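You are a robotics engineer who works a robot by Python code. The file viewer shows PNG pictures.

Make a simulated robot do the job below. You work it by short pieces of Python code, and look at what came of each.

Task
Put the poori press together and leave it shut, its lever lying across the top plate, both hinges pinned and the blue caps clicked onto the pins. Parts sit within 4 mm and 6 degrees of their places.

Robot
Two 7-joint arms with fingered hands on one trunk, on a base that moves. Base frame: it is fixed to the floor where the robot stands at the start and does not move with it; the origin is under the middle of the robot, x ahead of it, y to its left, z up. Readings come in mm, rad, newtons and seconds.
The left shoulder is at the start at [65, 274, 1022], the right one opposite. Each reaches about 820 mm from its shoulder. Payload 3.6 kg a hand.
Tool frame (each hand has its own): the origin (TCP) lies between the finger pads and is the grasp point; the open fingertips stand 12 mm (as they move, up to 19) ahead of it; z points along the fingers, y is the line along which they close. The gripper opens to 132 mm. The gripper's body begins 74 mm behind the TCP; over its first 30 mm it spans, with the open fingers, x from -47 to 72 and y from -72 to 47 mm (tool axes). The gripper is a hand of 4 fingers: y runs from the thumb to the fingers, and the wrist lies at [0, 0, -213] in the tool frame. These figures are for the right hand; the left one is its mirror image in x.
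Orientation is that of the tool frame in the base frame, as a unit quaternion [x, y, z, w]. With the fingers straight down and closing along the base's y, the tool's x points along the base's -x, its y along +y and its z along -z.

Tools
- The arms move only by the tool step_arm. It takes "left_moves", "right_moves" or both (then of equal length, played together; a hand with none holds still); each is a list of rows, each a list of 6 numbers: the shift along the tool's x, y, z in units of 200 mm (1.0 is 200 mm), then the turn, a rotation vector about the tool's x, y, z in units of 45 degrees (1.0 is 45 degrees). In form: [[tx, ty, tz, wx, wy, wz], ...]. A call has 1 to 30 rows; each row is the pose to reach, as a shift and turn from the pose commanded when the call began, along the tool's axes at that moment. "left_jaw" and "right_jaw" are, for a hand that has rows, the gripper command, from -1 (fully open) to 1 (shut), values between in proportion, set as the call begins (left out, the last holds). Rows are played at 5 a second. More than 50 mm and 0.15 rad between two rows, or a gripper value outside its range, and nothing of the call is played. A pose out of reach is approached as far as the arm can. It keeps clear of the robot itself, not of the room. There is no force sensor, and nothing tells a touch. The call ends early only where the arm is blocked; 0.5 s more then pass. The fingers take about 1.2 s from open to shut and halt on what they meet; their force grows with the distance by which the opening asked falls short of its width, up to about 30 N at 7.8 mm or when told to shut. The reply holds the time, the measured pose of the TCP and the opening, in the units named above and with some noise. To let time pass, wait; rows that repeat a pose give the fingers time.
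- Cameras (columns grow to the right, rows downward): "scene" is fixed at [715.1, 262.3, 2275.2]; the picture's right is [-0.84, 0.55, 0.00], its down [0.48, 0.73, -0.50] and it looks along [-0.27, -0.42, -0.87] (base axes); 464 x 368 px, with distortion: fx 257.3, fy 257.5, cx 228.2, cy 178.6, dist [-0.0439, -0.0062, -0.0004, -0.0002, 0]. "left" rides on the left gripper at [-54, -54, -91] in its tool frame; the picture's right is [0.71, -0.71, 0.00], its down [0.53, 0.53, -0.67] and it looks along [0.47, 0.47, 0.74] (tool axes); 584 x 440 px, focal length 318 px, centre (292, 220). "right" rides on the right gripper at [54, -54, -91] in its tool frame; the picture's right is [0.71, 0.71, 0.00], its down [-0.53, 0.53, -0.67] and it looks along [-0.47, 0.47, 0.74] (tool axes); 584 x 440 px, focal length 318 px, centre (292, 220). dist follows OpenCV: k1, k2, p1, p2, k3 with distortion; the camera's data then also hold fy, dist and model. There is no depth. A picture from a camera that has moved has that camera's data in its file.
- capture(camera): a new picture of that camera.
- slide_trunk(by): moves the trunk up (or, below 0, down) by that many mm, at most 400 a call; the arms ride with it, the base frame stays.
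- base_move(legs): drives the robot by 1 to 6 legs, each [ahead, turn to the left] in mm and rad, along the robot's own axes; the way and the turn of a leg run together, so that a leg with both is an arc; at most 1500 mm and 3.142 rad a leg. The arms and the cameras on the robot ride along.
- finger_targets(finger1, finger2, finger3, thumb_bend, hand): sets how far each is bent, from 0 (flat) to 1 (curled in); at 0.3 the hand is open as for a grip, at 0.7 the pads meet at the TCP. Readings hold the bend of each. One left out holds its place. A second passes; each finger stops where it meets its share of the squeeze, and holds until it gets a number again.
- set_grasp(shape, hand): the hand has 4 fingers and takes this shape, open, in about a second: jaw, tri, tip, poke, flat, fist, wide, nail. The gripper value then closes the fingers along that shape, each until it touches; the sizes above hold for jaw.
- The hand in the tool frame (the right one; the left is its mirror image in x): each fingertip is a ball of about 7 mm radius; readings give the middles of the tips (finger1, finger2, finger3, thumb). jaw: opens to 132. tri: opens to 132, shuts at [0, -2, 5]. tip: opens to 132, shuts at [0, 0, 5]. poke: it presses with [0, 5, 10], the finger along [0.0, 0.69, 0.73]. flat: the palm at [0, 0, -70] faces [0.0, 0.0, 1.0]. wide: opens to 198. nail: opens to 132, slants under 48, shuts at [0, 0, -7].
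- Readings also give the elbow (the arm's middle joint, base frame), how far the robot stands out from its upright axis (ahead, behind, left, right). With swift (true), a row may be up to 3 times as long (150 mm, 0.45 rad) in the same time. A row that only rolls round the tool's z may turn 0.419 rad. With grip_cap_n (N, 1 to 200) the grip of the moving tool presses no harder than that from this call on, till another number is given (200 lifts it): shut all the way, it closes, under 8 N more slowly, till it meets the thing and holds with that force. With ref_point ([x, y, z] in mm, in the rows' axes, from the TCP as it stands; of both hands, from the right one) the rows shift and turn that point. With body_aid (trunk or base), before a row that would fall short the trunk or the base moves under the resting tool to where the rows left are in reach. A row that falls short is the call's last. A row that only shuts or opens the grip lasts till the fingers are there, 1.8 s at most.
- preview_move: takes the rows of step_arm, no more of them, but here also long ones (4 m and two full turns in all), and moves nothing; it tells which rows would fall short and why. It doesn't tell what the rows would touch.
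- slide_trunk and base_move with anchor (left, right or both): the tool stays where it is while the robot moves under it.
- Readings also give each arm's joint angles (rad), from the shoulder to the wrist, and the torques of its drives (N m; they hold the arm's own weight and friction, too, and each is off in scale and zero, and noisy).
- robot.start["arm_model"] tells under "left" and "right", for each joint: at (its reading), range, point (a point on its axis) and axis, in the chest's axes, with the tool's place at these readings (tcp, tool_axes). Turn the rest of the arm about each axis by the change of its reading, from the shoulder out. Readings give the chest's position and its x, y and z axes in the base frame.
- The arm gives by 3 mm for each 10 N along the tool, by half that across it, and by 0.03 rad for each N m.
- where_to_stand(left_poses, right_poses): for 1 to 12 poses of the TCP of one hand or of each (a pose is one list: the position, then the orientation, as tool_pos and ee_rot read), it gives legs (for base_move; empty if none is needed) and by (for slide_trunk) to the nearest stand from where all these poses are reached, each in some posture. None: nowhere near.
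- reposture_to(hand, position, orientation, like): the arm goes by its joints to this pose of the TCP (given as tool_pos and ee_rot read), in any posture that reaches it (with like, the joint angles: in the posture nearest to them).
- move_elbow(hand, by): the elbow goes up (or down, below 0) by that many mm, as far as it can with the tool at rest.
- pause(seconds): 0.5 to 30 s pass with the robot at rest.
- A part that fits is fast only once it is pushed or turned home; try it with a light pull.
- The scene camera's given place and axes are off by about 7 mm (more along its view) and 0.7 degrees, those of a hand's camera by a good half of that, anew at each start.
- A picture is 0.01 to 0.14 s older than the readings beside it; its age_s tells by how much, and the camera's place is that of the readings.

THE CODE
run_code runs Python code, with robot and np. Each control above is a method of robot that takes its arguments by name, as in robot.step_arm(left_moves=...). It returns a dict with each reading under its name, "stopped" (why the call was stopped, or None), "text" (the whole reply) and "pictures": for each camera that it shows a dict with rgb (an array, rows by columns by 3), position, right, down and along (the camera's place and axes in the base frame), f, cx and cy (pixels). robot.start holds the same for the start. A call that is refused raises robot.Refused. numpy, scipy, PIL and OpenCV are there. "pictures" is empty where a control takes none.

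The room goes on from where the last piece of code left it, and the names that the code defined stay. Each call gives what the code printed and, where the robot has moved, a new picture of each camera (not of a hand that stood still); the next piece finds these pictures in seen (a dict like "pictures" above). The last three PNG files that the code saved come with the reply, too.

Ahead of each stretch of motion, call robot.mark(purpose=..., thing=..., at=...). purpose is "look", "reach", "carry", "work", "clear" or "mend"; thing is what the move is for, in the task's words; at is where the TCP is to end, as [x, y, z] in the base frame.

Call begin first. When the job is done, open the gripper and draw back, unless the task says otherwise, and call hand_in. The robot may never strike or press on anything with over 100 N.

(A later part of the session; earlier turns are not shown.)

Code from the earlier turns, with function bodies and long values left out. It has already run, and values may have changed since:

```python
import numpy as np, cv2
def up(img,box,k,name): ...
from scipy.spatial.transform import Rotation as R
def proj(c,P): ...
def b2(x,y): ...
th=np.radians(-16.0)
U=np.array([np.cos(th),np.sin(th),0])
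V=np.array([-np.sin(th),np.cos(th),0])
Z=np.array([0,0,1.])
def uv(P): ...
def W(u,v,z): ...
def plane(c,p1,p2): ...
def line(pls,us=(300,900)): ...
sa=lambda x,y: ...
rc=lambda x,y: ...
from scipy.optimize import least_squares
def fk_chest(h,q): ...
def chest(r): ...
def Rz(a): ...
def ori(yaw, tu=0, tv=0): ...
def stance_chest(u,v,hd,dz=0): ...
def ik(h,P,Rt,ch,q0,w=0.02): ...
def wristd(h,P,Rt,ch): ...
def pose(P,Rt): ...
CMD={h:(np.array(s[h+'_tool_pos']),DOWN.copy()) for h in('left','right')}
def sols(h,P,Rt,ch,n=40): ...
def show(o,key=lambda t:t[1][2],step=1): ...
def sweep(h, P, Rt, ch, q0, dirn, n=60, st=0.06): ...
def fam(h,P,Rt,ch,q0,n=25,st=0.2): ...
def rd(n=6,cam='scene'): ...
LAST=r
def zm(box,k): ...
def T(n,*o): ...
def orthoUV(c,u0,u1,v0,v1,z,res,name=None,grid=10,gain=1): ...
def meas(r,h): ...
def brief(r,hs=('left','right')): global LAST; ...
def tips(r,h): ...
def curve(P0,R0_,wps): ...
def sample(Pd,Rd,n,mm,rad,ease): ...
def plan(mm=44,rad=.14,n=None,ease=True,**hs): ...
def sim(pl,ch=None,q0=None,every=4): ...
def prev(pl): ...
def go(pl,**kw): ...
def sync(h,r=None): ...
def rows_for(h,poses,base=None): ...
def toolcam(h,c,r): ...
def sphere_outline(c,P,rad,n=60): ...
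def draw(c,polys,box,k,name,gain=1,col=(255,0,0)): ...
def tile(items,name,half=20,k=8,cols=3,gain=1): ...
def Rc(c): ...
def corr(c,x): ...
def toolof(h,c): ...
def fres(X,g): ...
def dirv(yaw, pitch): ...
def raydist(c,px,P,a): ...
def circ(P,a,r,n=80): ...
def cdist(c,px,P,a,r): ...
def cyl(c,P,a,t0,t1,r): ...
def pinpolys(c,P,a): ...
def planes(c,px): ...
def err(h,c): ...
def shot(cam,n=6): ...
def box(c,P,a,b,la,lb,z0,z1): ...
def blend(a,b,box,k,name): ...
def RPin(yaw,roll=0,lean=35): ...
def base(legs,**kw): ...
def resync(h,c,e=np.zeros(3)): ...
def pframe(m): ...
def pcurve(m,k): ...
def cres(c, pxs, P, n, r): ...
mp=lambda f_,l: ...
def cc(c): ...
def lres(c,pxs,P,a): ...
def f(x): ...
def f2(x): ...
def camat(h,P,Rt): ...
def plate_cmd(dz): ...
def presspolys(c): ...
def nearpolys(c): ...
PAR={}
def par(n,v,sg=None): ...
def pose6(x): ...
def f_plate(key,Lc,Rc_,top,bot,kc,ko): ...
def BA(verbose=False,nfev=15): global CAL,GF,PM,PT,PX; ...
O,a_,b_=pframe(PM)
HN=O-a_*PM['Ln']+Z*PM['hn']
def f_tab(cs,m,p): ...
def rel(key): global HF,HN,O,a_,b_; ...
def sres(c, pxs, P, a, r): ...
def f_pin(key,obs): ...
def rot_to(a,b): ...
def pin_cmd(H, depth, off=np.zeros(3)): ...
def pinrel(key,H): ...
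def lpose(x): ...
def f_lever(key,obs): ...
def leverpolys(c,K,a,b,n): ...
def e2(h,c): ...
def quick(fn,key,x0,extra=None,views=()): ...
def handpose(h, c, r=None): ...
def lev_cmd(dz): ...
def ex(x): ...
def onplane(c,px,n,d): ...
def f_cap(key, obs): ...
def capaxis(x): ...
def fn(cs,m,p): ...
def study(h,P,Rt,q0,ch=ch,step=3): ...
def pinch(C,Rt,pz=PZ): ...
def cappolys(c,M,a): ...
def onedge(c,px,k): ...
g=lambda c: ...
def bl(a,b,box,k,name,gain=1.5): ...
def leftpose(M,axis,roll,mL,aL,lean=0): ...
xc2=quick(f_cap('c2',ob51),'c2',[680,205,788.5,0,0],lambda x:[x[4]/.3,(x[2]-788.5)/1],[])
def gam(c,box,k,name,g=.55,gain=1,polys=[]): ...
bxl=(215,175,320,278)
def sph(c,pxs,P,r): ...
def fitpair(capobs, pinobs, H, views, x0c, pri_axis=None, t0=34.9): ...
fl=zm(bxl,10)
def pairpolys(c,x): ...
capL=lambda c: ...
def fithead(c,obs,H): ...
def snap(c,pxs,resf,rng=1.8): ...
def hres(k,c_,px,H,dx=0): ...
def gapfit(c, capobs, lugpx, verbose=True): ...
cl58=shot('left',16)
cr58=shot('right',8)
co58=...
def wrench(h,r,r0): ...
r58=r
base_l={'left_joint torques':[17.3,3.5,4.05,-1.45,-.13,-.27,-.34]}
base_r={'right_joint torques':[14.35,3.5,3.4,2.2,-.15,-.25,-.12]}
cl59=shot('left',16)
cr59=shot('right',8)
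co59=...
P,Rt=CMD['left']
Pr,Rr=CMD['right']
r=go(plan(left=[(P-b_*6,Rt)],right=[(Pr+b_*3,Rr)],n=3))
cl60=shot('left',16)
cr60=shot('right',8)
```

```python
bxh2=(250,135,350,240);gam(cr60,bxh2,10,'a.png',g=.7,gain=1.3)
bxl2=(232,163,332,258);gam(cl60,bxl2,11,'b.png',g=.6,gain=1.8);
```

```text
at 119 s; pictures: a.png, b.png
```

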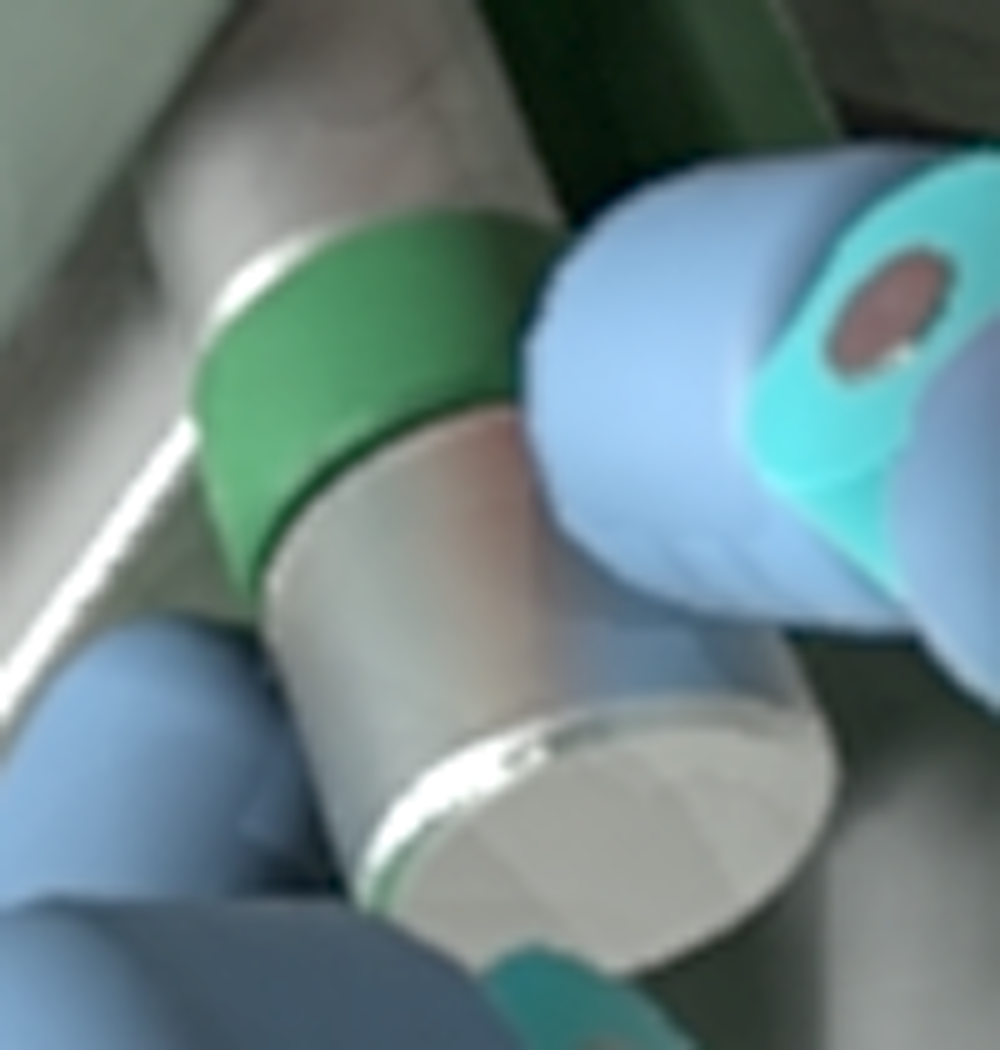

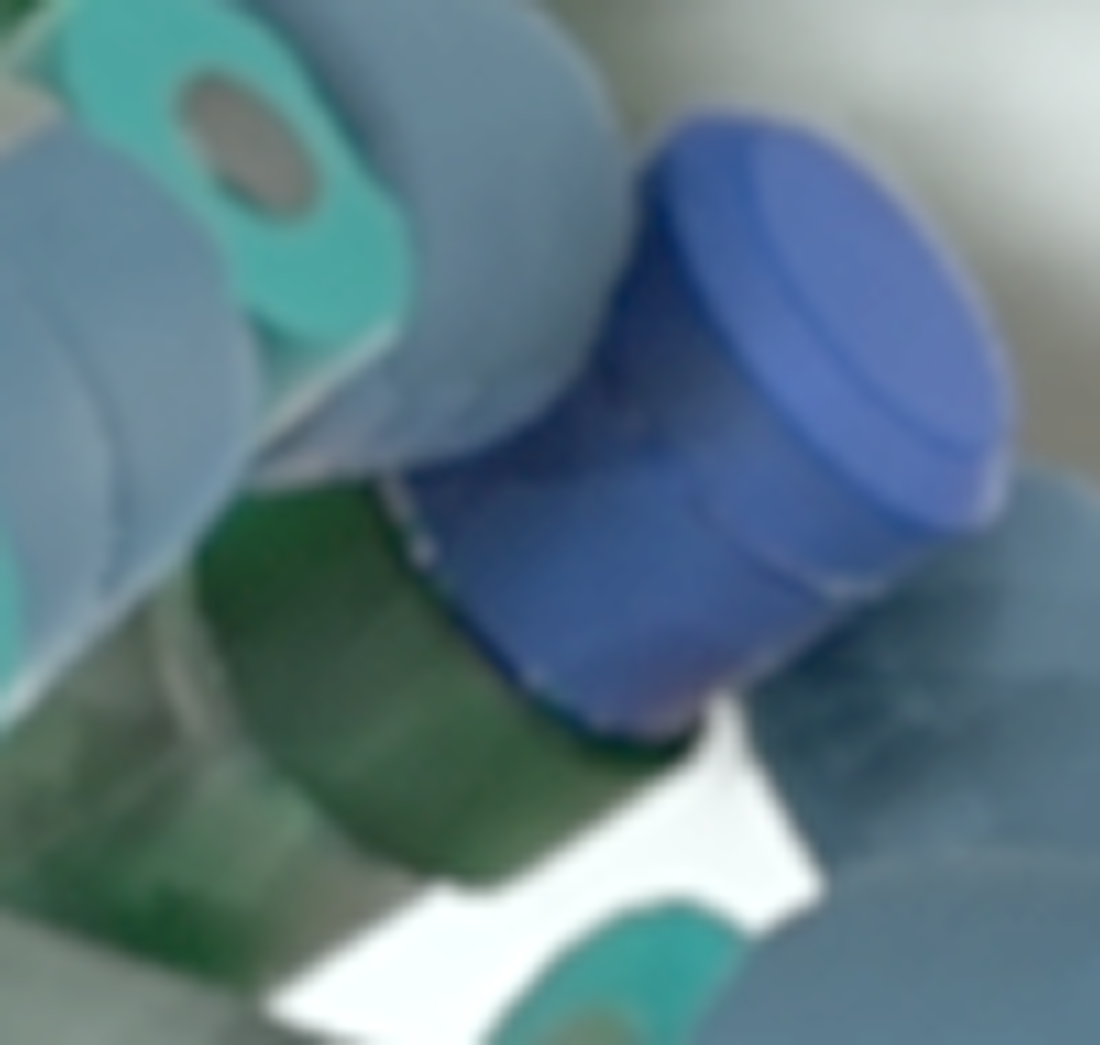

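```python
P,Rt=CMD['left'];Pr,Rr=CMD['right']
r=go(plan(left=[(P+b_*10,Rt)],right=[(Pr-b_*3,Rr)],n=5))
cl61=shot('left',16);cr61=shot('right',8);err('left',cl61);err('right',cr61);tips(r,'left')
print('force the left arm exerts',wrench('left',r,base_l),'right',wrench('right',r,base_r))
gam(cr61,bxh2,10,'a.png',g=.7,gain=1.3);gam(cl61,bxl2,11,'b.png',g=.6,gain=1.8);
```

```text
left uv [818.7 435.9 830.4] w 76.7 q [ 1.74  0.51 -1.49  0.76 -1.41  1.22  1.82] elbow [ 466.3  467.5 1044.3] tq [15.95, 5.49, 3.43, -2.48, -0.65, 0.16, -0.42]
right uv [822.7 360.4 827.8] w 76.4 q [ 1.27  0.27 -0.69  0.81 -1.29  0.81 -0.81] elbow [661.  -63.4 895.7] tq [13.73, 3.21, 3.06, 1.61, -0.31, 0.4, -0.13]
left err uv [ 1.2 -3.2 -0.4] rot [-0.2, -0.34, -0.26]
right err uv [-0.3  0.2  2.9] rot [0.32, -0.0, 0.07]
left cam-derived [817.4 437.6 829.9] err [-0.  -1.6 -0.9] rot [-0.14, -0.17, -0.23]
right cam-derived [823.5 360.4 826.7] err [0.5 0.2 1.8] rot [0.43, 0.09, 0.19]
left [0.65, 1.0, 0.66, 0.31] [[-13.5, 0.1, 8.1], [-0.5, -17.2, -38.8], [12.3, 0.6, 6.6], [0.2, -89.8, -4.8]]
force the left arm exerts [-1.3  3.1 -0.5] right [-1.8 -2.7 -1.3]
at 120 s; pictures: scene, left, a.png, b.png
```

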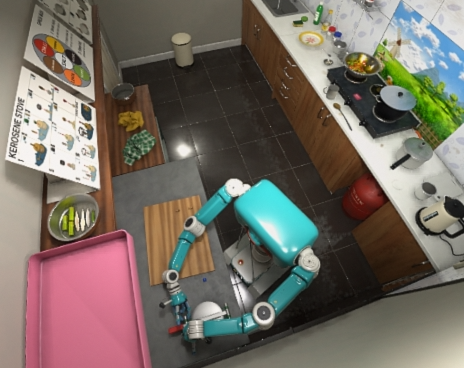

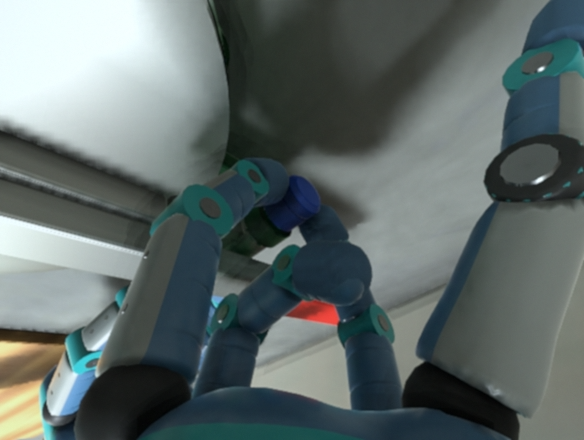

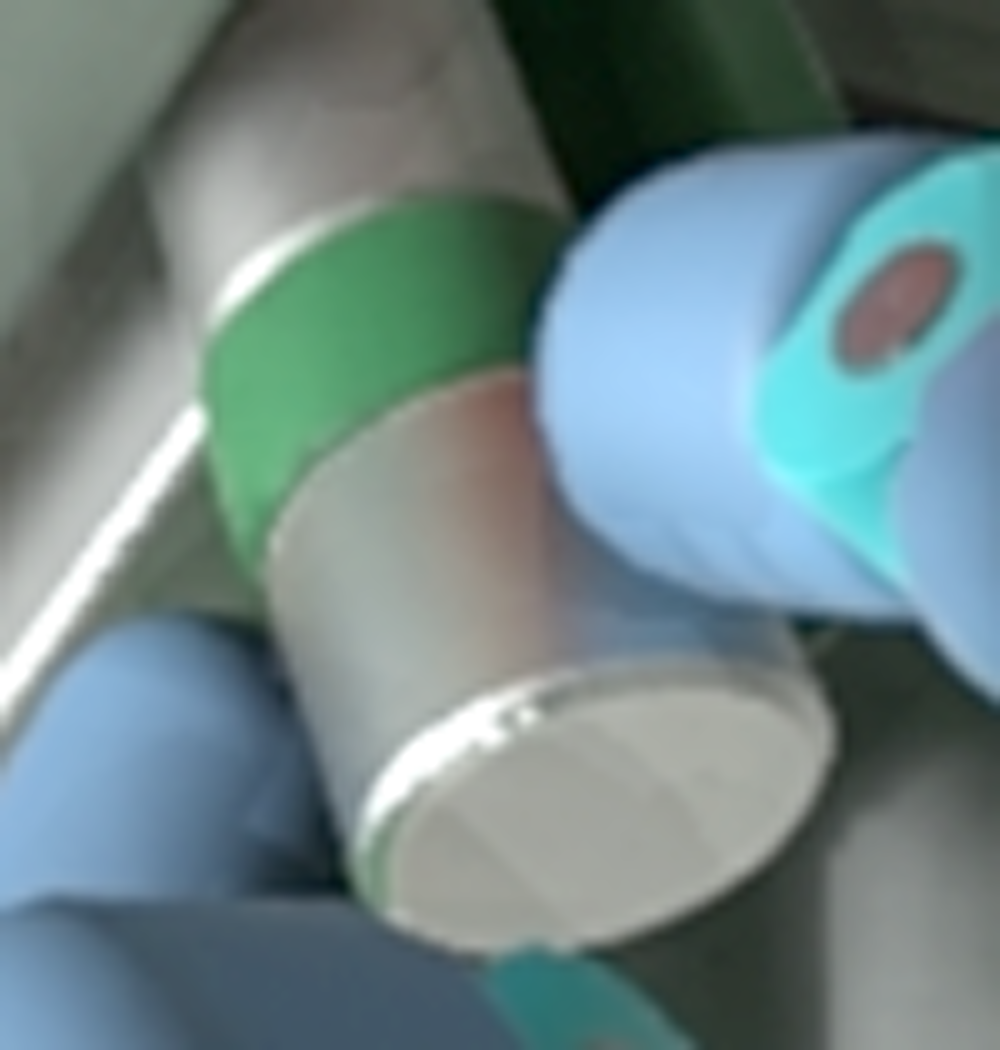

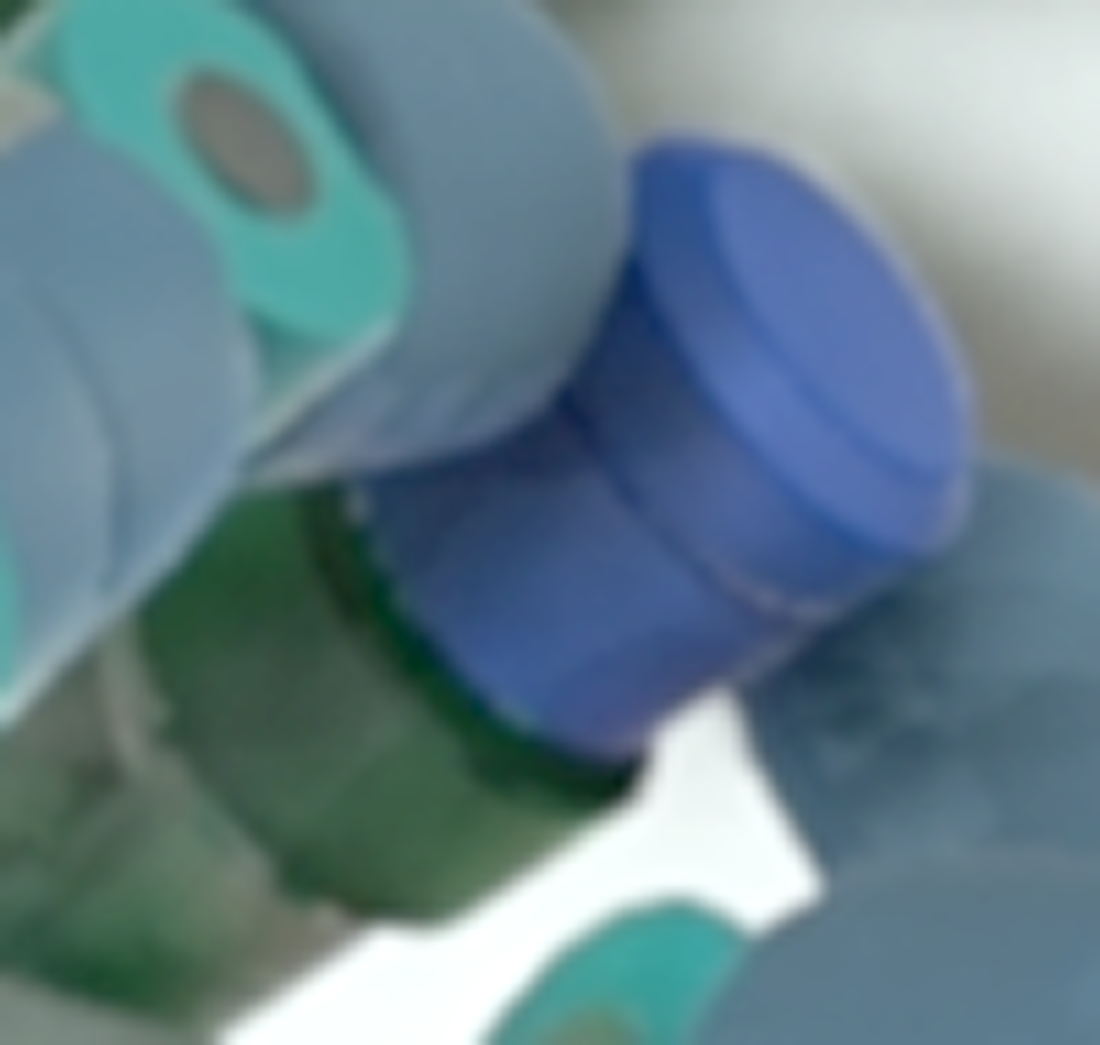

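```python
f2=zm(bxl2,11)
co61=[(cl61,'mouth',mp(f2,[(352,490),(390,590),(455,680),(520,733),(600,757)])),(cl61,'seam',mp(f2,[(575,420),(630,505),(700,570),(790,613)])),
(cl61,'top',mp(f2,[(712,200),(745,295),(815,392),(885,457),(945,480),(972,410),(890,250),(780,160)])),(cl61,'sil',mp(f2,[(670,727),(750,675),(830,620)]))]
x=gapfit(cl61,co61,mp(f2,[(632,785),(580,808),(500,790),(420,720),(345,620),(305,530)]))
# rigid comparison: align the caps of the pressed (cl58) and pulled (cl61) pictures and compare the lug
def align(a,b,box,name,k=10):
    g=lambda c:np.clip((c['rgb'].astype(np.float32)/255*1.8),0,1)**.6
    A,B=g(a),g(b);m=lambda I:cv2.GaussianBlur(np.clip(I[...,2]-I[...,1],0,1),(0,0),.8)
    x0,y0,x1,y1=box;w=np.eye(2,3,dtype=np.float32);mask=(m(B)>.07).astype(np.uint8);mk=np.zeros_like(mask);mk[y0:y1,x0:x1]=1
    w[:,2]=[5,-4];return A,B
def lugrel(c,mouth,lugi):
    return np.mean(mouth,0)-np.mean(lugi,0)
print('cl58',np.array(fl(670,602))-fl(485,760),'cl59',np.array(fl(690,590))-fl(505,742),'cl60',np.array(f2(635,738))-f2(480,892),'cl61',np.array(f2(600,757))-f2(420,930))
```

```text
gap 5.47 off [0.5 0.7] cap [817.4 424.9 824.7  12.7 -17.7] in hand [-1.8 12.7  5. ] lug res [14.5 10.1  2.4 -4.6 -3.2  4.4]
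cl58 [ 18.5 -15.8] cl59 [ 18.5 -15.2] cl60 [ 14.1 -14. ] cl61 [ 16.4 -15.7]
at 120 s; pictures: none, as the robot has not moved
```

```python
def gapfit(c,capobs,lugpx,y0=10.7,g0=3,lugi=None):
    c_=cc(c);Ph,Rh=handpose('left',c)
    def f(x):
        p={k:v[0] for k,v in PAR.items()};p['c']=x[:5];M=W(*x[:3]);a=capaxis(x)
        L=M-b_*x[5]+a_*x[6]+Z*x[7];ml=Rh.T@(M+a*y0-Ph)
        return np.r_[f_cap('c',capobs)(cc,PM,p),cres(c_,lugpx,L,b_,PM['rl'])/.6,x[3]/1.5,x[4]/1.5,(ml[0]+.2)/.5,x[6:8]/.5]
    best=None
    for dy in(-2,0,2):
        so=least_squares(f,np.r_[uv(Ph+Rh@[0,y0+dy,9]),0,0,g0,0,0],loss='soft_l1',f_scale=1.5)
        if best is None or so.cost<best.cost:best=so
    so=best;x=so.x
    print('gap %.2f'%x[5],'off',x[6:8],'cap',x[:5],'in hand',Rh.T@(W(*x[:3])-Ph),'cost %.1f'%so.cost,'lug res',so.fun[-5-len(lugpx):-5]);return x
x=gapfit(cl61,co61,mp(f2,[(632,785),(580,808),(500,790),(420,720),(345,620),(305,530)]),y0=8)
co60=[(cl60,'mouth',mp(f2,[(390,475),(430,570),(495,660),(560,713),(635,738)])),
(cl60,'top',mp(f2,[(752,178),(785,272),(855,370),(925,432),(985,455),(1012,385),(930,225),(820,137)])),(cl60,'sil',mp(f2,[(710,705),(790,650),(870,595)]))]
x=gapfit(cl60,co60,mp(f2,[(690,748),(640,765),(560,735),(480,665),(410,570),(375,490)]),y0=6,g0=1.2)
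```

```text
gap 2.29 off [0.2 0.2] cap [818.7 430.  822.2  -0.1   0.3] in hand [-1.2  7.6  7.7] cost 5.5 lug res [-0.  -0.   0.8 -0.1 -0.3 -0.2]
gap 0.68 off [0.2 0.2] cap [818.9 426.8 822.8  -0.3   0.8] in hand [-1.1  5.9  7.6] cost 4.2 lug res [-0.1  0.2  0.3  0.  -0.  -0.4]
at 120 s; pictures: none, as the robot has not moved
```

```python
robot.mark(purpose='clear',thing='first blue cap',at=list(map(float,CMD['left'][0]+Z*45)))
r=robot.finger_targets(finger1=0.62,finger3=0.62,hand='right')
r=robot.finger_targets(finger1=0.632,finger3=0.62,hand='left');brief(r);tips(r,'left');tips(r,'right')
cl62=shot('left',12);cr62=shot('right',8)
gam(cr62,bxh2,10,'a.png',g=.7,gain=1.3);gam(cl62,bxl2,11,'b.png',g=.6,gain=1.8)
M2=W(*xc2[:3]);A2=capaxis(xc2);RL=ori(180)
PgL2=pinch(M2+A2*10.5,RL)
PL0,RL0=CMD['left'];P0,R0=CMD['right']
wl=[(PL0-RL0[:,2]*45,RL0),(W(765,375,895),RPin(180,11,0)),(W(705,255,880),RPin(180,2,0)),(PgL2+Z*36,RL)]
wr=[(P0-R0[:,2]*12+Z*26,R0),(W(828,305,878),RPin(180,-8,63)),(W(830,250,890),RPin(180,-5,60))]
plr=plan(right=wr,n=7)['right'];pll=plan(left=wl,n=15)['left']
pl={'left':pll,'right':plr+[plr[-1]]*8};sim(pl,every=3);prev(pl)
print([uv(a[0]).round().tolist() for a in pll])
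```

```text
left uv [816.3 438.  830.3] w 77.0 q [ 1.74  0.51 -1.49  0.77 -1.42  1.22  1.82] elbow [ 463.8  468.9 1046.1] tq [17.77, 3.35, 4.5, -1.7, -0.12, -0.25, -0.38]
right uv [823.8 360.1 825.8] w 77.7 q [ 1.27  0.27 -0.69  0.81 -1.3   0.81 -0.81] elbow [661.  -63.4 895.7] tq [15.27, 4.07, 3.99, 3.04, 0.15, -0.16, -0.11]
left [0.63, 1.0, 0.62, 0.31] [[-16.7, 0.9, 5.9], [-0.5, -17.2, -38.8], [19.9, 0.6, 5.8], [0.2, -89.8, -4.8]]
right [0.62, 1.0, 0.62, 0.31] [[20.1, 0.2, 5.5], [-0.4, -17.5, -39.2], [-20.1, 0.2, 5.4], [-0.6, -90.3, -5.2]]
left 2 [ 1.82  0.59 -1.48  0.89 -1.39  1.31  1.88] el [ 454.2  481.4 1079. ] e 0.0 m 0.69
left 5 [ 1.88  0.59 -1.48  1.07 -1.35  1.4   2.05] el [ 453.4  474.4 1097.7] e 0.0 m 0.61
left 8 [ 1.92  0.53 -1.48  1.19 -1.31  1.45  2.22] el [ 460.5  455.8 1104.4] e 0.0 m 0.56
left 11 [ 1.93  0.44 -1.48  1.25 -1.27  1.47  2.37] el [ 472.2  428.2 1101.1] e 0.0 m 0.54
left 14 [ 1.89  0.37 -1.51  1.29 -1.3   1.41  2.46] el [ 480.7  414.4 1082.6] e 0.0 m 0.55
right 2 [ 1.28  0.43 -0.74  1.04 -1.37  0.84 -0.61] el [ 682.8 -105.3  918.4] e 0.0 m 0.83
right 5 [ 1.25  0.64 -0.75  1.29 -1.41  0.91 -0.51] el [ 695.5 -168.4  930.7] e 0.0 m 1.04
right 8 [ 1.24  0.67 -0.75  1.32 -1.41  0.91 -0.51] el [ 696.  -177.3  931.7] e 0.0 m 1.07
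right 11 [ 1.24  0.67 -0.75  1.32 -1.41  0.91 -0.51] el [ 696.  -177.3  931.7] e 0.0 m 1.07
right 14 [ 1.24  0.67 -0.75  1.32 -1.41  0.91 -0.51] el [ 696.  -177.3  931.7] e 0.0 m 1.07
preview: every row is in reach
left fingertips at the last pose, as now bent (base frame): [[698.0, 18.0, 827.0], [719.0, 30.0, 872.0], [734.0, 8.0, 827.0], [739.0, 100.0, 837.0]]
right fingertips at the last pose, as now bent (base frame): [[887.0, 11.0, 886.0], [863.0, -14.0, 925.0], [849.0, 22.0, 890.0], [885.0, 48.0, 971.0]]
[[815.0, 440.0, 843.0], [809.0, 440.0, 866.0], [796.0, 431.0, 882.0], [784.0, 411.0, 890.0], [773.0, 390.0, 894.0], [762.0, 369.0, 895.0], [750.0, 348.0, 894.0], [739.0, 326.0, 892.0], [729.0, 304.0, 890.0], [719.0, 283.0, 886.0], [708.0, 262.0, 882.0], [699.0, 242.0, 873.0], [691.0, 227.0, 856.0], [686.0, 216.0, 840.0], [683.0, 211.0, 832.0]]
at 122 s; pictures: scene, a.png, b.png
```

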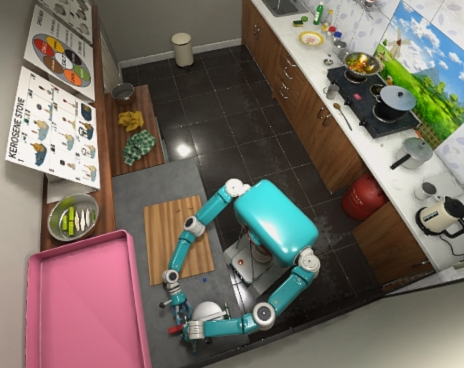

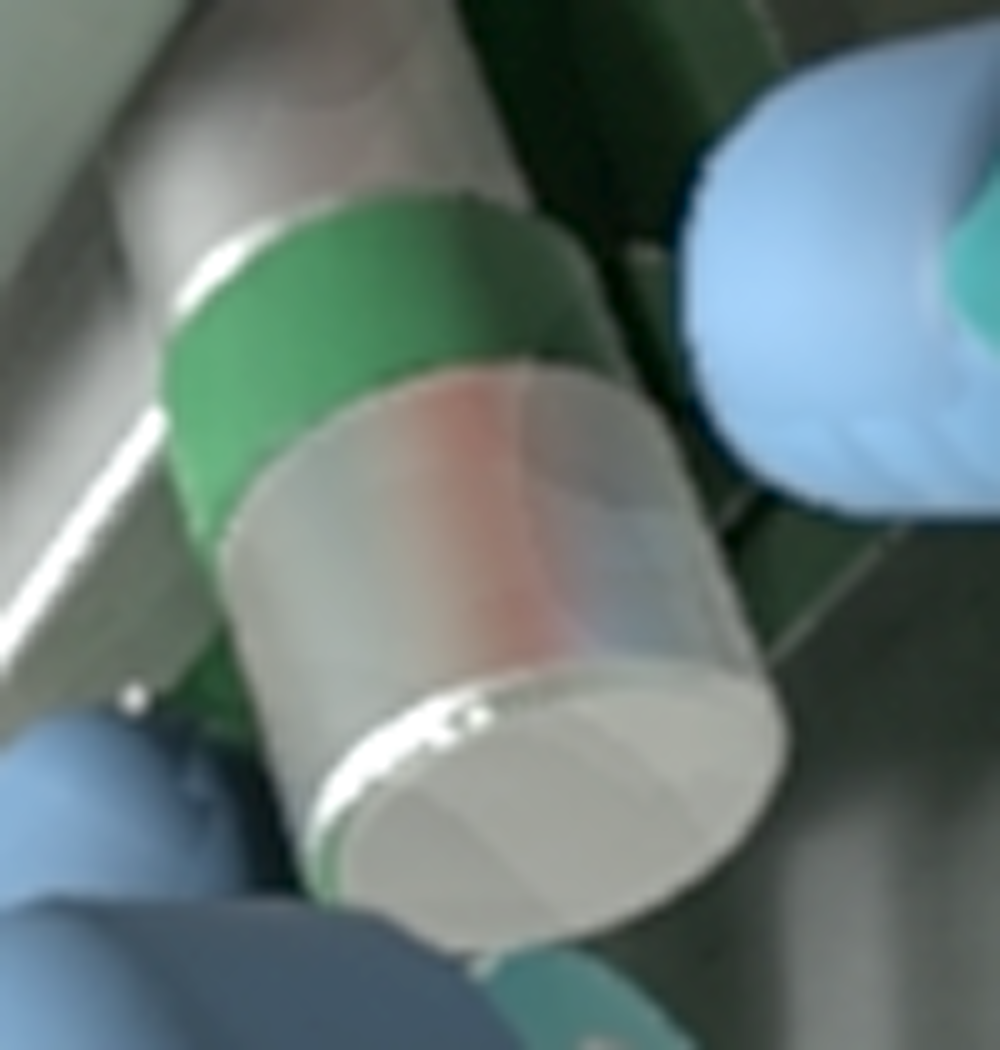

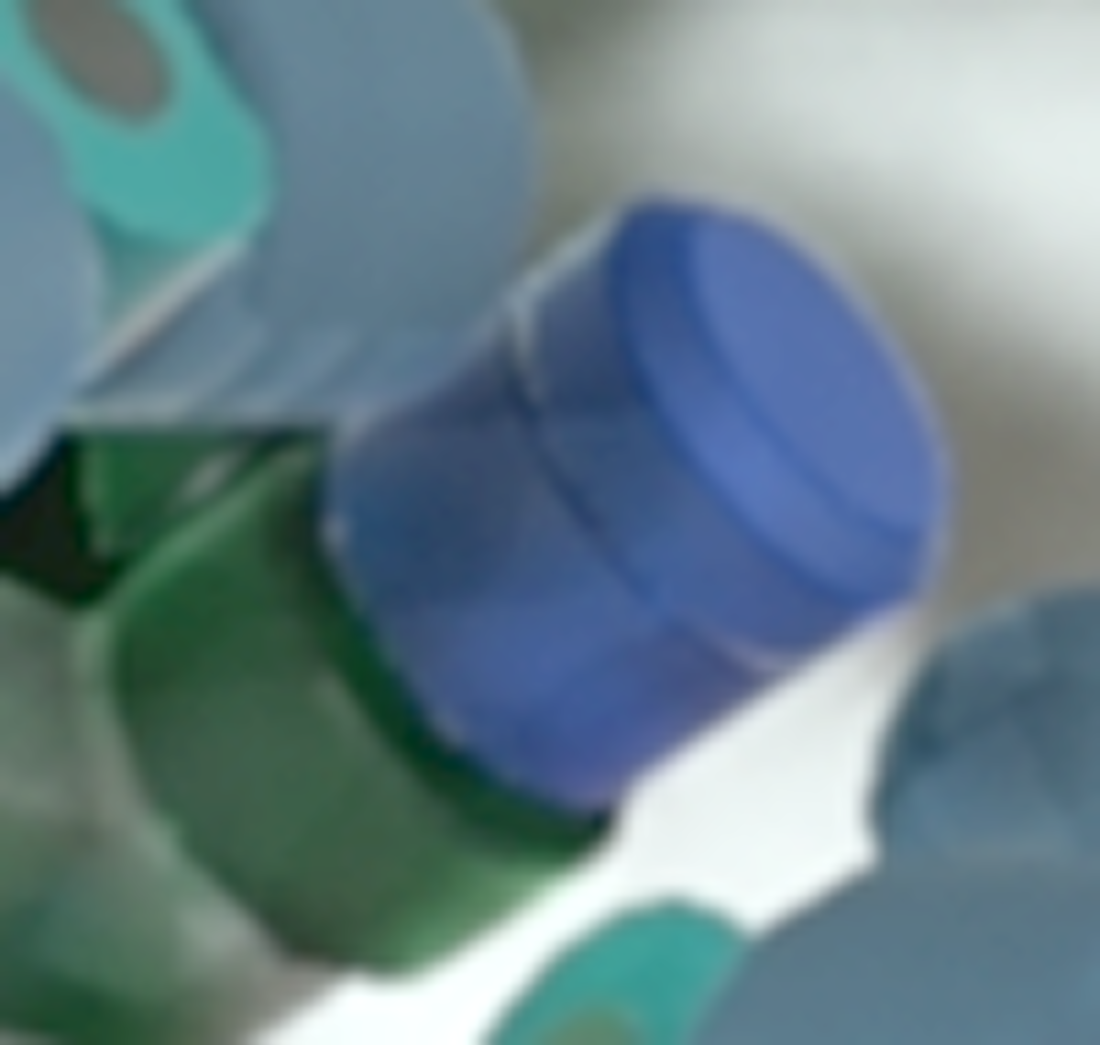

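```python
robot.mark(purpose='reach',thing='second blue cap',at=list(map(float,PgL2)))
r=go(pl)
cl63=shot('left',10);cr63=shot('right',10);err('left',cl63)
c=cc(cl63);q=proj(c,M2+A2*8)[0]
bxl3=(int(q[0])-45,int(q[1])-40,int(q[0])+45,int(q[1])+40);print(bxl3)
gam(c,bxl3,11,'b.png',g=.7,gain=1.5,polys=cappolys(c,M2,A2));up(cr63['rgb'],(0,0,584,440),2,'r.png')
```

```text
left uv [681.6 210.  833.5] w 77.1 q [ 1.93  0.38 -1.54  1.31 -1.27  1.4   2.47] elbow [ 479.   409.3 1088.8] tq [15.13, 3.58, 5.52, -1.75, -0.12, -0.14, -0.33]
right uv [831.8 249.6 894.4] w 77.7 q [ 1.26  0.68 -0.76  1.33 -1.4   0.91 -0.5 ] elbow [ 697.5 -179.2  933.4] tq [14.32, 5.1, 5.97, 1.41, 0.03, -0.33, -0.07]
left err uv [-1.7 -1.3  1.2] rot [0.06, -0.45, 0.02]
right err uv [ 1.8 -0.4  4.4] rot [0.18, -0.22, -0.02]
left cam-derived [682.4 208.7 833.1] err [-0.9 -2.6  0.8] rot [0.22, -0.29, 0.14]
(249, 117, 339, 197)
at 126 s; pictures: scene, right, left, b.png, r.png
```

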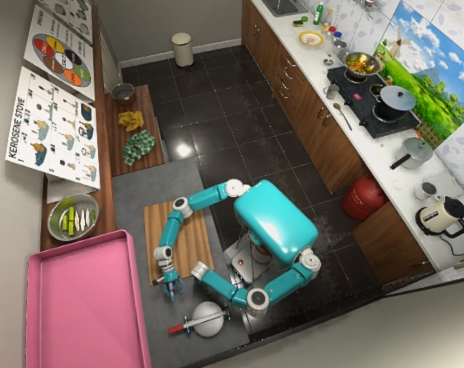

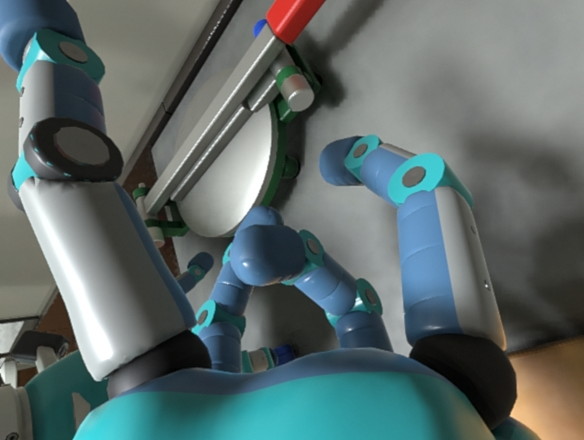

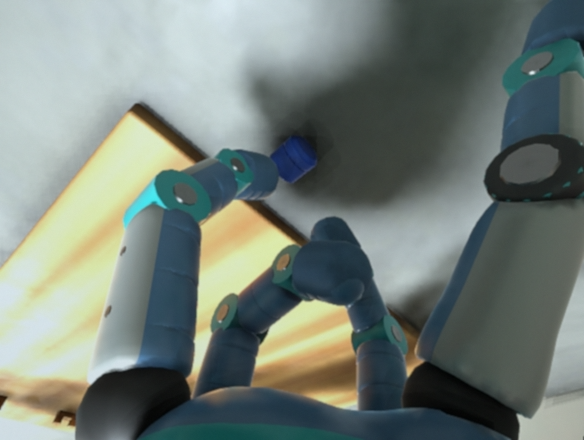

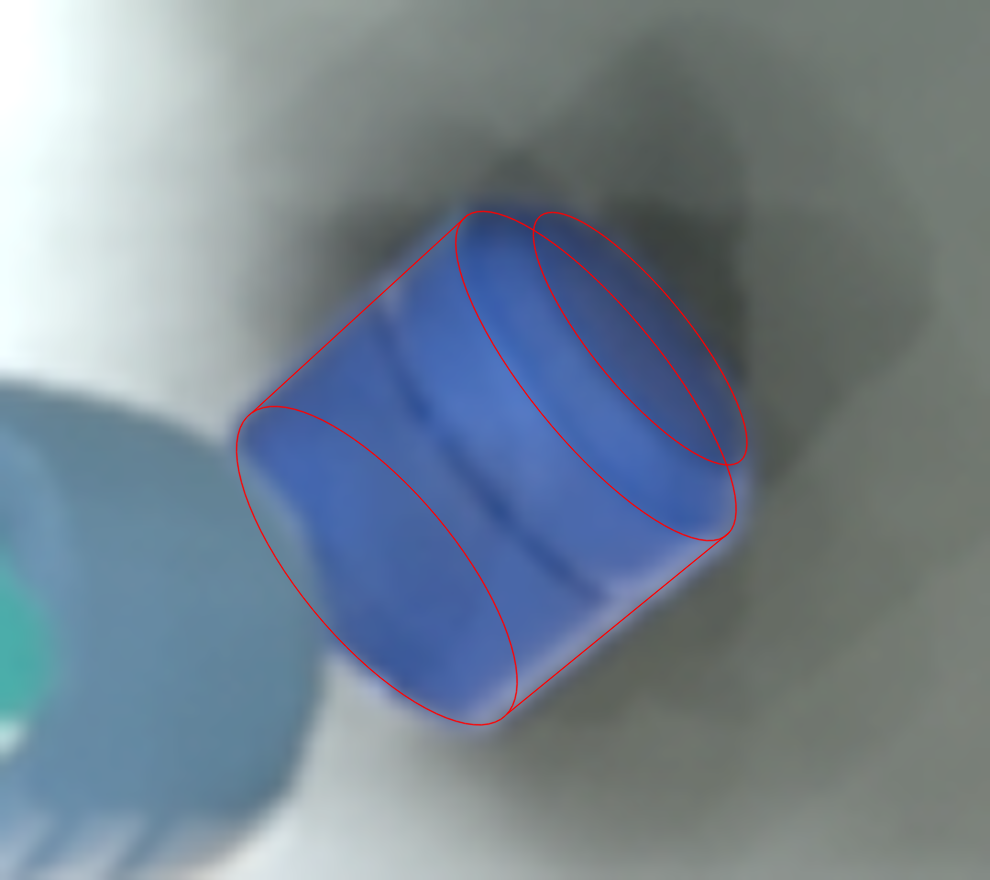

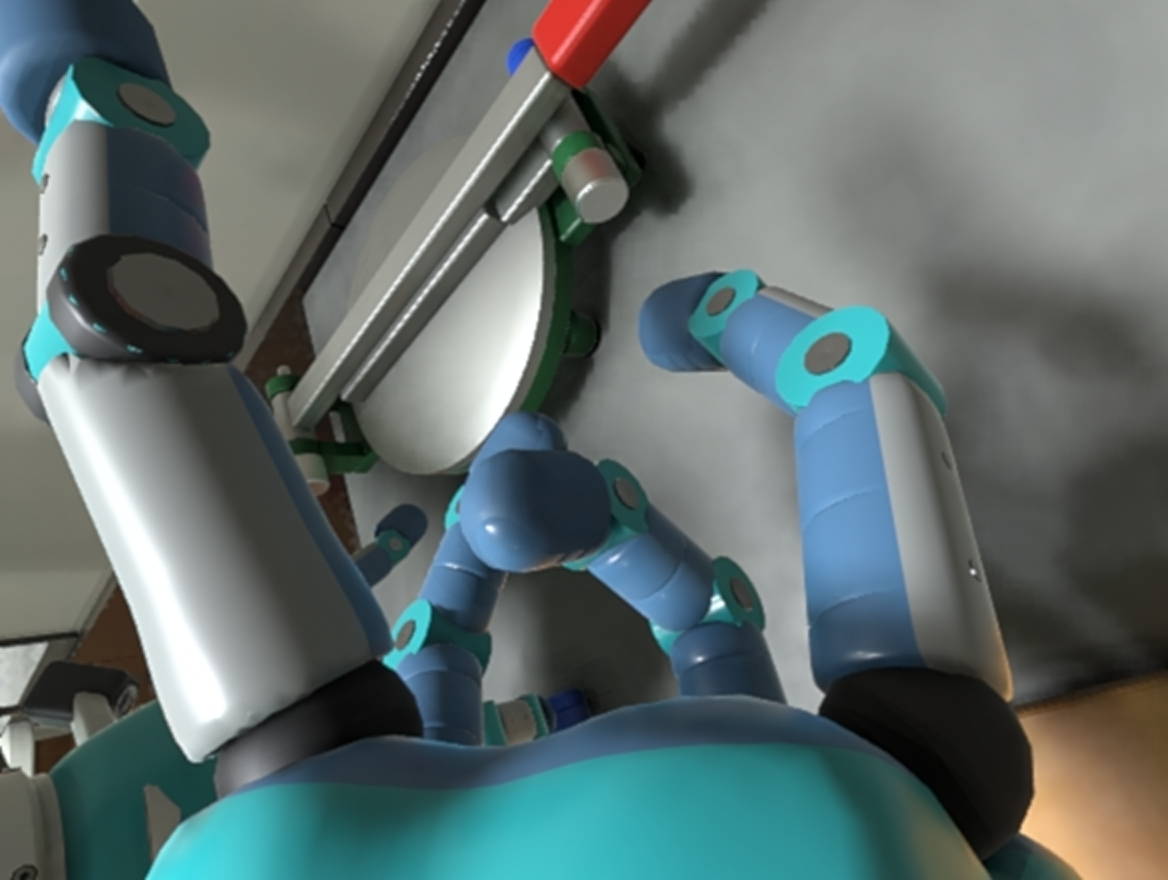

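```python
PgL2=pinch(W(683.3,200.7,788.8)+V*10.3,RL)
r=go(plan(left=[(PgL2+W(.8,.9,.3),RL)],n=5))
cl64=shot('left',10);err('left',cl64)
gam(cl64,(245,170,335,255),11,'a.png',g=.7,gain=1.6);
```

```text
left uv [684.1 209.5 797.5] w 77.1 q [ 1.87  0.35 -1.57  1.3  -1.31  1.34  2.47] elbow [ 481.9  410.7 1069.1] tq [15.29, 3.48, 5.32, -1.47, -0.12, -0.16, -0.32]
left err uv [-0.  -2.4  1.1] rot [0.06, -0.45, 0.02]
left cam-derived [684.8 211.8 796.4] err [ 0.7 -0.1 -0. ] rot [0.15, -0.43, 0.14]
at 127 s; pictures: scene, left, a.png
```

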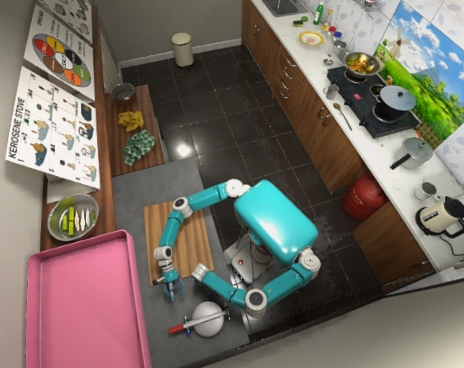

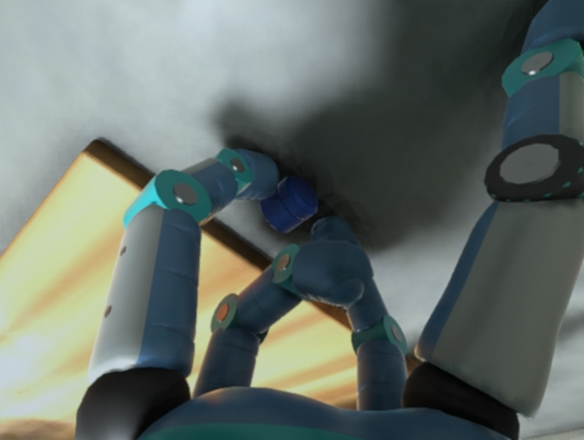

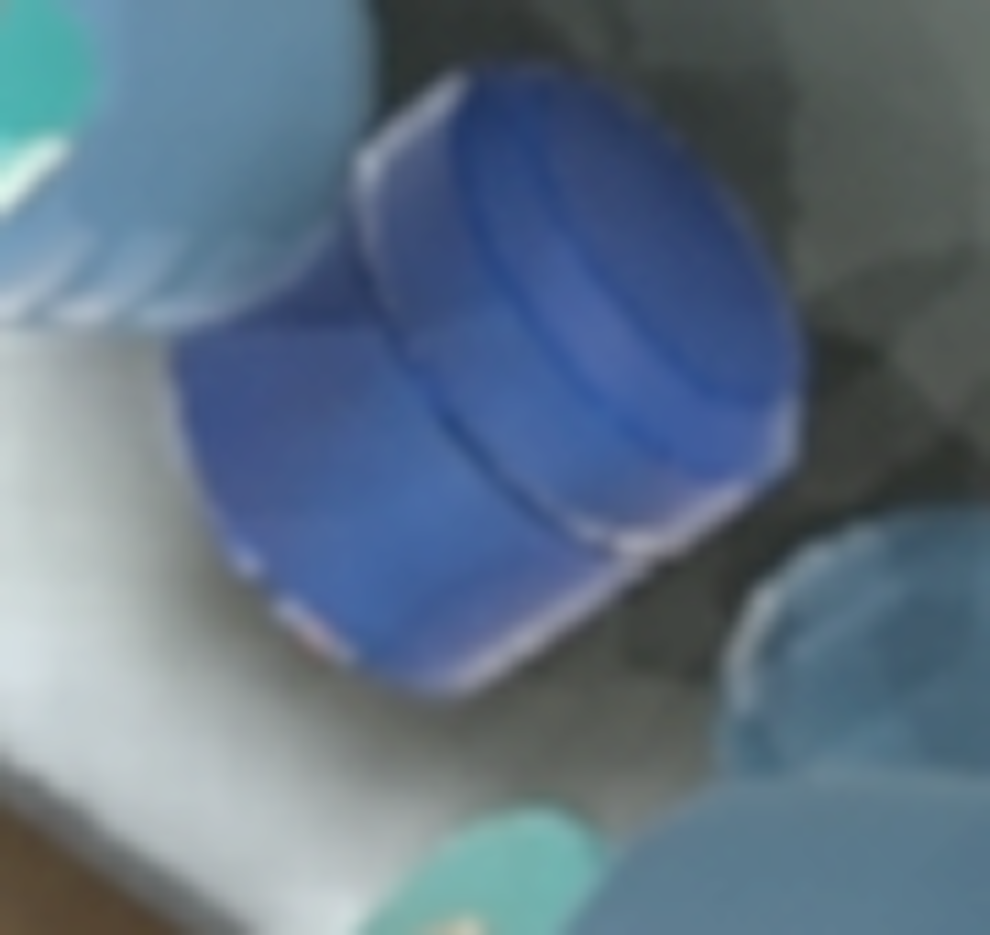

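```python
f_=zm((245,170),11)
ob64=[(cl64,'mouth',mp(f_,[(170,370),(195,480),(255,580),(330,652),(410,695)])),(cl64,'seam',mp(f_,[(360,190),(380,300),(435,405),(495,478),(555,528),(615,552)])),
(cl64,'top',mp(f_,[(535,110),(570,215),(635,315),(705,385),(775,405),(800,335),(715,165)])),
 (cl64,'sil',mp(f_,[(400,125),(440,88),(510,660),(610,595),(740,510)]))]
xa=quick(f_cap('c2',ob64),'c2',[683.3,200.7,788.8,0,0],lambda x:[x[4]/.3,x[3]/1,(x[2]-788.7)/1],[])
Ph,Rh=handpose('left',cl64)
print('mouth in tool',Rh.T@(W(*xa[:3])-Ph),'axis',np.round(Rh.T@capaxis(xa),3).tolist())
```

```text
c2 [682.28, 204.26, 790.52, 0.66, 0.07] [0.5 0.5 0.7 0.7 0.3] 
 res [-0.5  0.1  0.6  0.5  0.6 -0.6 -0.4  0.1  0.4  0.5 -0.2  0.4 -0.7 -0.3  0.4  0.2  0.1  0.9  0.4  0.8 -0.7 -0.2  0.5  0.2  0.7  1.8]
mouth in tool [-2.5  7.5  5.8] axis [0.014, -1.0, 0.001]
at 127 s; pictures: none, as the robot has not moved
```

```python
r=robot.finger_targets(finger1=0.72,finger3=0.72,hand='left');tips(r,'left')
cl65=shot('left',10)
gam(cl65,(245,170,335,255),11,'a.png',g=.7,gain=1.6)
# stance after backing
x0,y0,h0=LAST['robot x, y, heading'] if False else r['robot x, y, heading'];LAST=r
hd=np.array([np.cos(h0),np.sin(h0),0]);print(uv([x0,y0,0]),np.degrees(h0-th))
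cp,cR=chest(r)
for back in(90,115):
    ch2=(cp-hd*back,cR);print('back',back)
    for ro in(0,-8):
        Rt=RPin(180,ro,0);P=HN+V*54-Rt[:,2]*7.5
        q,e,el=ik('left',P,Rt,ch2,np.array([1.85,.6,-1.5,1.0,-1.3,1.5,1.9]),w=.01);print(' left',ro,np.round(q,2).tolist(),el,e)
    for ro,le in((0,78),(-14,78),(12,78),(0,57)):
        Rt=RPin(180,ro,le);P=HN-V*47-Rt[:,2]*7.5
        q,e,el=ik('right',P,Rt,ch2,np.array([1.4,.5,-1.0,1.4,-1.6,.8,0]),w=.01);print(' right',ro,le,np.round(q,2).tolist(),el,e)
```

```text
left [0.66, 1.0, 0.64, 0.31] [[-12.2, 0.7, 6.6], [-0.5, -17.2, -38.8], [14.2, 0.1, 8.5], [0.2, -89.8, -4.8]]
[226.4  52.4   0. ] 22.589014644004468
back 90
 left 0 [1.77, 0.83, -1.53, 1.17, -1.3, 1.49, 1.86] [ 324.9  510.9 1076.2] 2.9181768053885524e-05
 left -8 [1.77, 0.7, -1.54, 0.94, -1.26, 1.64, 1.76] [ 351.1  481.7 1068. ] 2.040537314507495e-05
 right 0 78 [1.1, 0.38, -0.94, 1.51, -2.04, 0.38, -0.09] [ 574.3 -147.3  852.1] 9.429529783941077e-05
 right -14 78 [1.12, 0.39, -0.95, 1.47, -1.8, 0.36, -0.06] [ 577.4 -147.   857.9] 0.0005777579426521235
 right 12 78 [1.09, 0.37, -0.93, 1.54, -2.22, 0.39, -0.13] [ 571.1 -147.4  846.7] 0.0008179693898924283
 right 0 57 [1.42, 0.43, -1.12, 1.46, -1.91, 0.66, 0.13] [ 602.4 -120.   943.6] 0.0012879250059013234
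back 115
 left 0 [1.76, 0.74, -1.53, 0.98, -1.3, 1.51, 1.76] [ 320.4  482.  1068.7] 1.0829919525879954e-05
 left -8 [1.77, 0.58, -1.54, 0.67, -1.28, 1.69, 1.62] [ 350.   440.8 1056.8] 0.00011136311104129123
 right 0 78 [1.19, 0.39, -1.0, 1.39, -1.79, 0.31, -0.26] [ 560.1 -147.   874. ] 4.9209095639211377e-05
 right -14 78 [1.14, 0.35, -0.91, 1.34, -1.6, 0.39, -0.3] [ 551.8 -142.3  860.6] 8.17110012758725e-05
 right 12 78 [1.18, 0.39, -1.02, 1.42, -2.04, 0.29, -0.22] [ 559.8 -148.4  872.6] 0.000823985150977374
 right 0 57 [1.42, 0.39, -1.09, 1.33, -1.81, 0.66, -0.03] [ 575.1 -118.1  942.2] 0.00047132362218570026
at 128 s; pictures: scene, a.png
```

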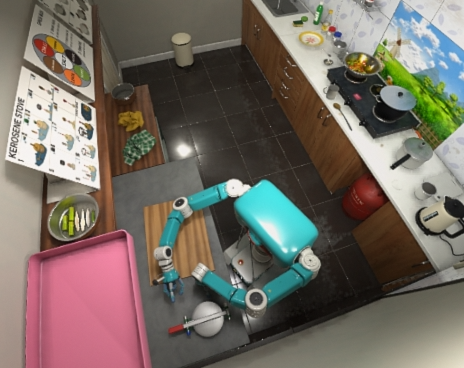

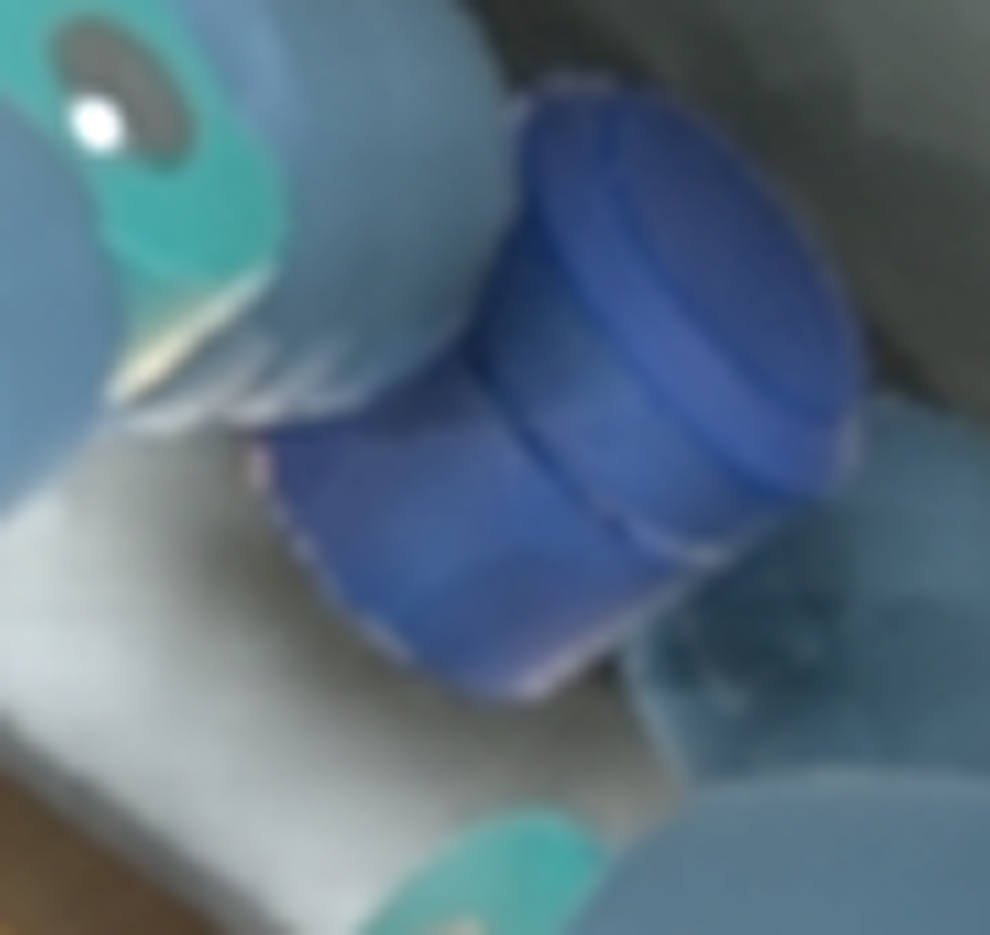

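```python
robot.mark(purpose='carry',thing='second blue cap',at=list(map(float,HN+V*52+Z*7.5)))
P,Rt=CMD['left']
r=go(plan(left=[(P+Z*30+V*3,Rt),(P+Z*62+V*22+U*4,Rt)],n=4))
r=base([[-105,0]])
cl66=shot('left',8);cr66=shot('right',8);err('left',cl66);err('right',cr66);tips(r,'left')
gam(cl66,(245,170,335,255),11,'a.png',g=.7,gain=1.6)
c=cc(cr66);draw(c,presspolys(c)+[proj(c,circ(*pcurve(PM,k))) for k in('nRol','nLol')],(60,0,460,300),3,'b.png',gain=1.2);
```

```text
left uv [687.  232.8 860.8] w 76.2 q [ 1.95  0.43 -1.51  1.29 -1.24  1.45  2.41] elbow [ 471.1  424.9 1102.2] tq [15.05, 3.37, 5.38, -2.36, 0.02, 0.01, -0.38]
left err uv [-1.1 -1.1  2.4] rot [0.11, 0.02, 0.02]
left uv [590.4 191.9 859.9] w 76.2 q [ 1.95  0.43 -1.51  1.29 -1.24  1.45  2.41] elbow [ 377.1  386.4 1101.6] tq [15.11, 3.32, 5.57, -2.0, -0.07, -0.08, -0.33]
right uv [734.5 207.2 894.4] w 77.7 q [ 1.26  0.68 -0.76  1.33 -1.4   0.92 -0.49] elbow [ 600.4 -217.8  936.3] tq [14.07, 5.75, 6.21, 1.09, 0.07, -0.24, -0.21]
base uv [129.3  11.6   0. ] heading 22.35983152595214
left err uv [-1.3  0.7  1.5] rot [0.11, 0.02, 0.13]
right err uv [0.9 0.5 4.4] rot [0.13, 0.09, 0.13]
left cam-derived [588.9 191.4 858.3] err [-2.8  0.2 -0.1] rot [0.14, 0.14, 0.22]
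right cam-derived [734.5 209.3 895. ] err [0.8 2.6 5. ] rot [0.06, 0.05, 0.05]
left [0.66, 1.0, 0.64, 0.31] [[-10.9, 1.0, 7.0], [-0.5, -17.2, -38.8], [14.2, 0.1, 8.5], [0.2, -89.8, -4.8]]
at 131 s; pictures: scene, right, left, a.png, b.png
```

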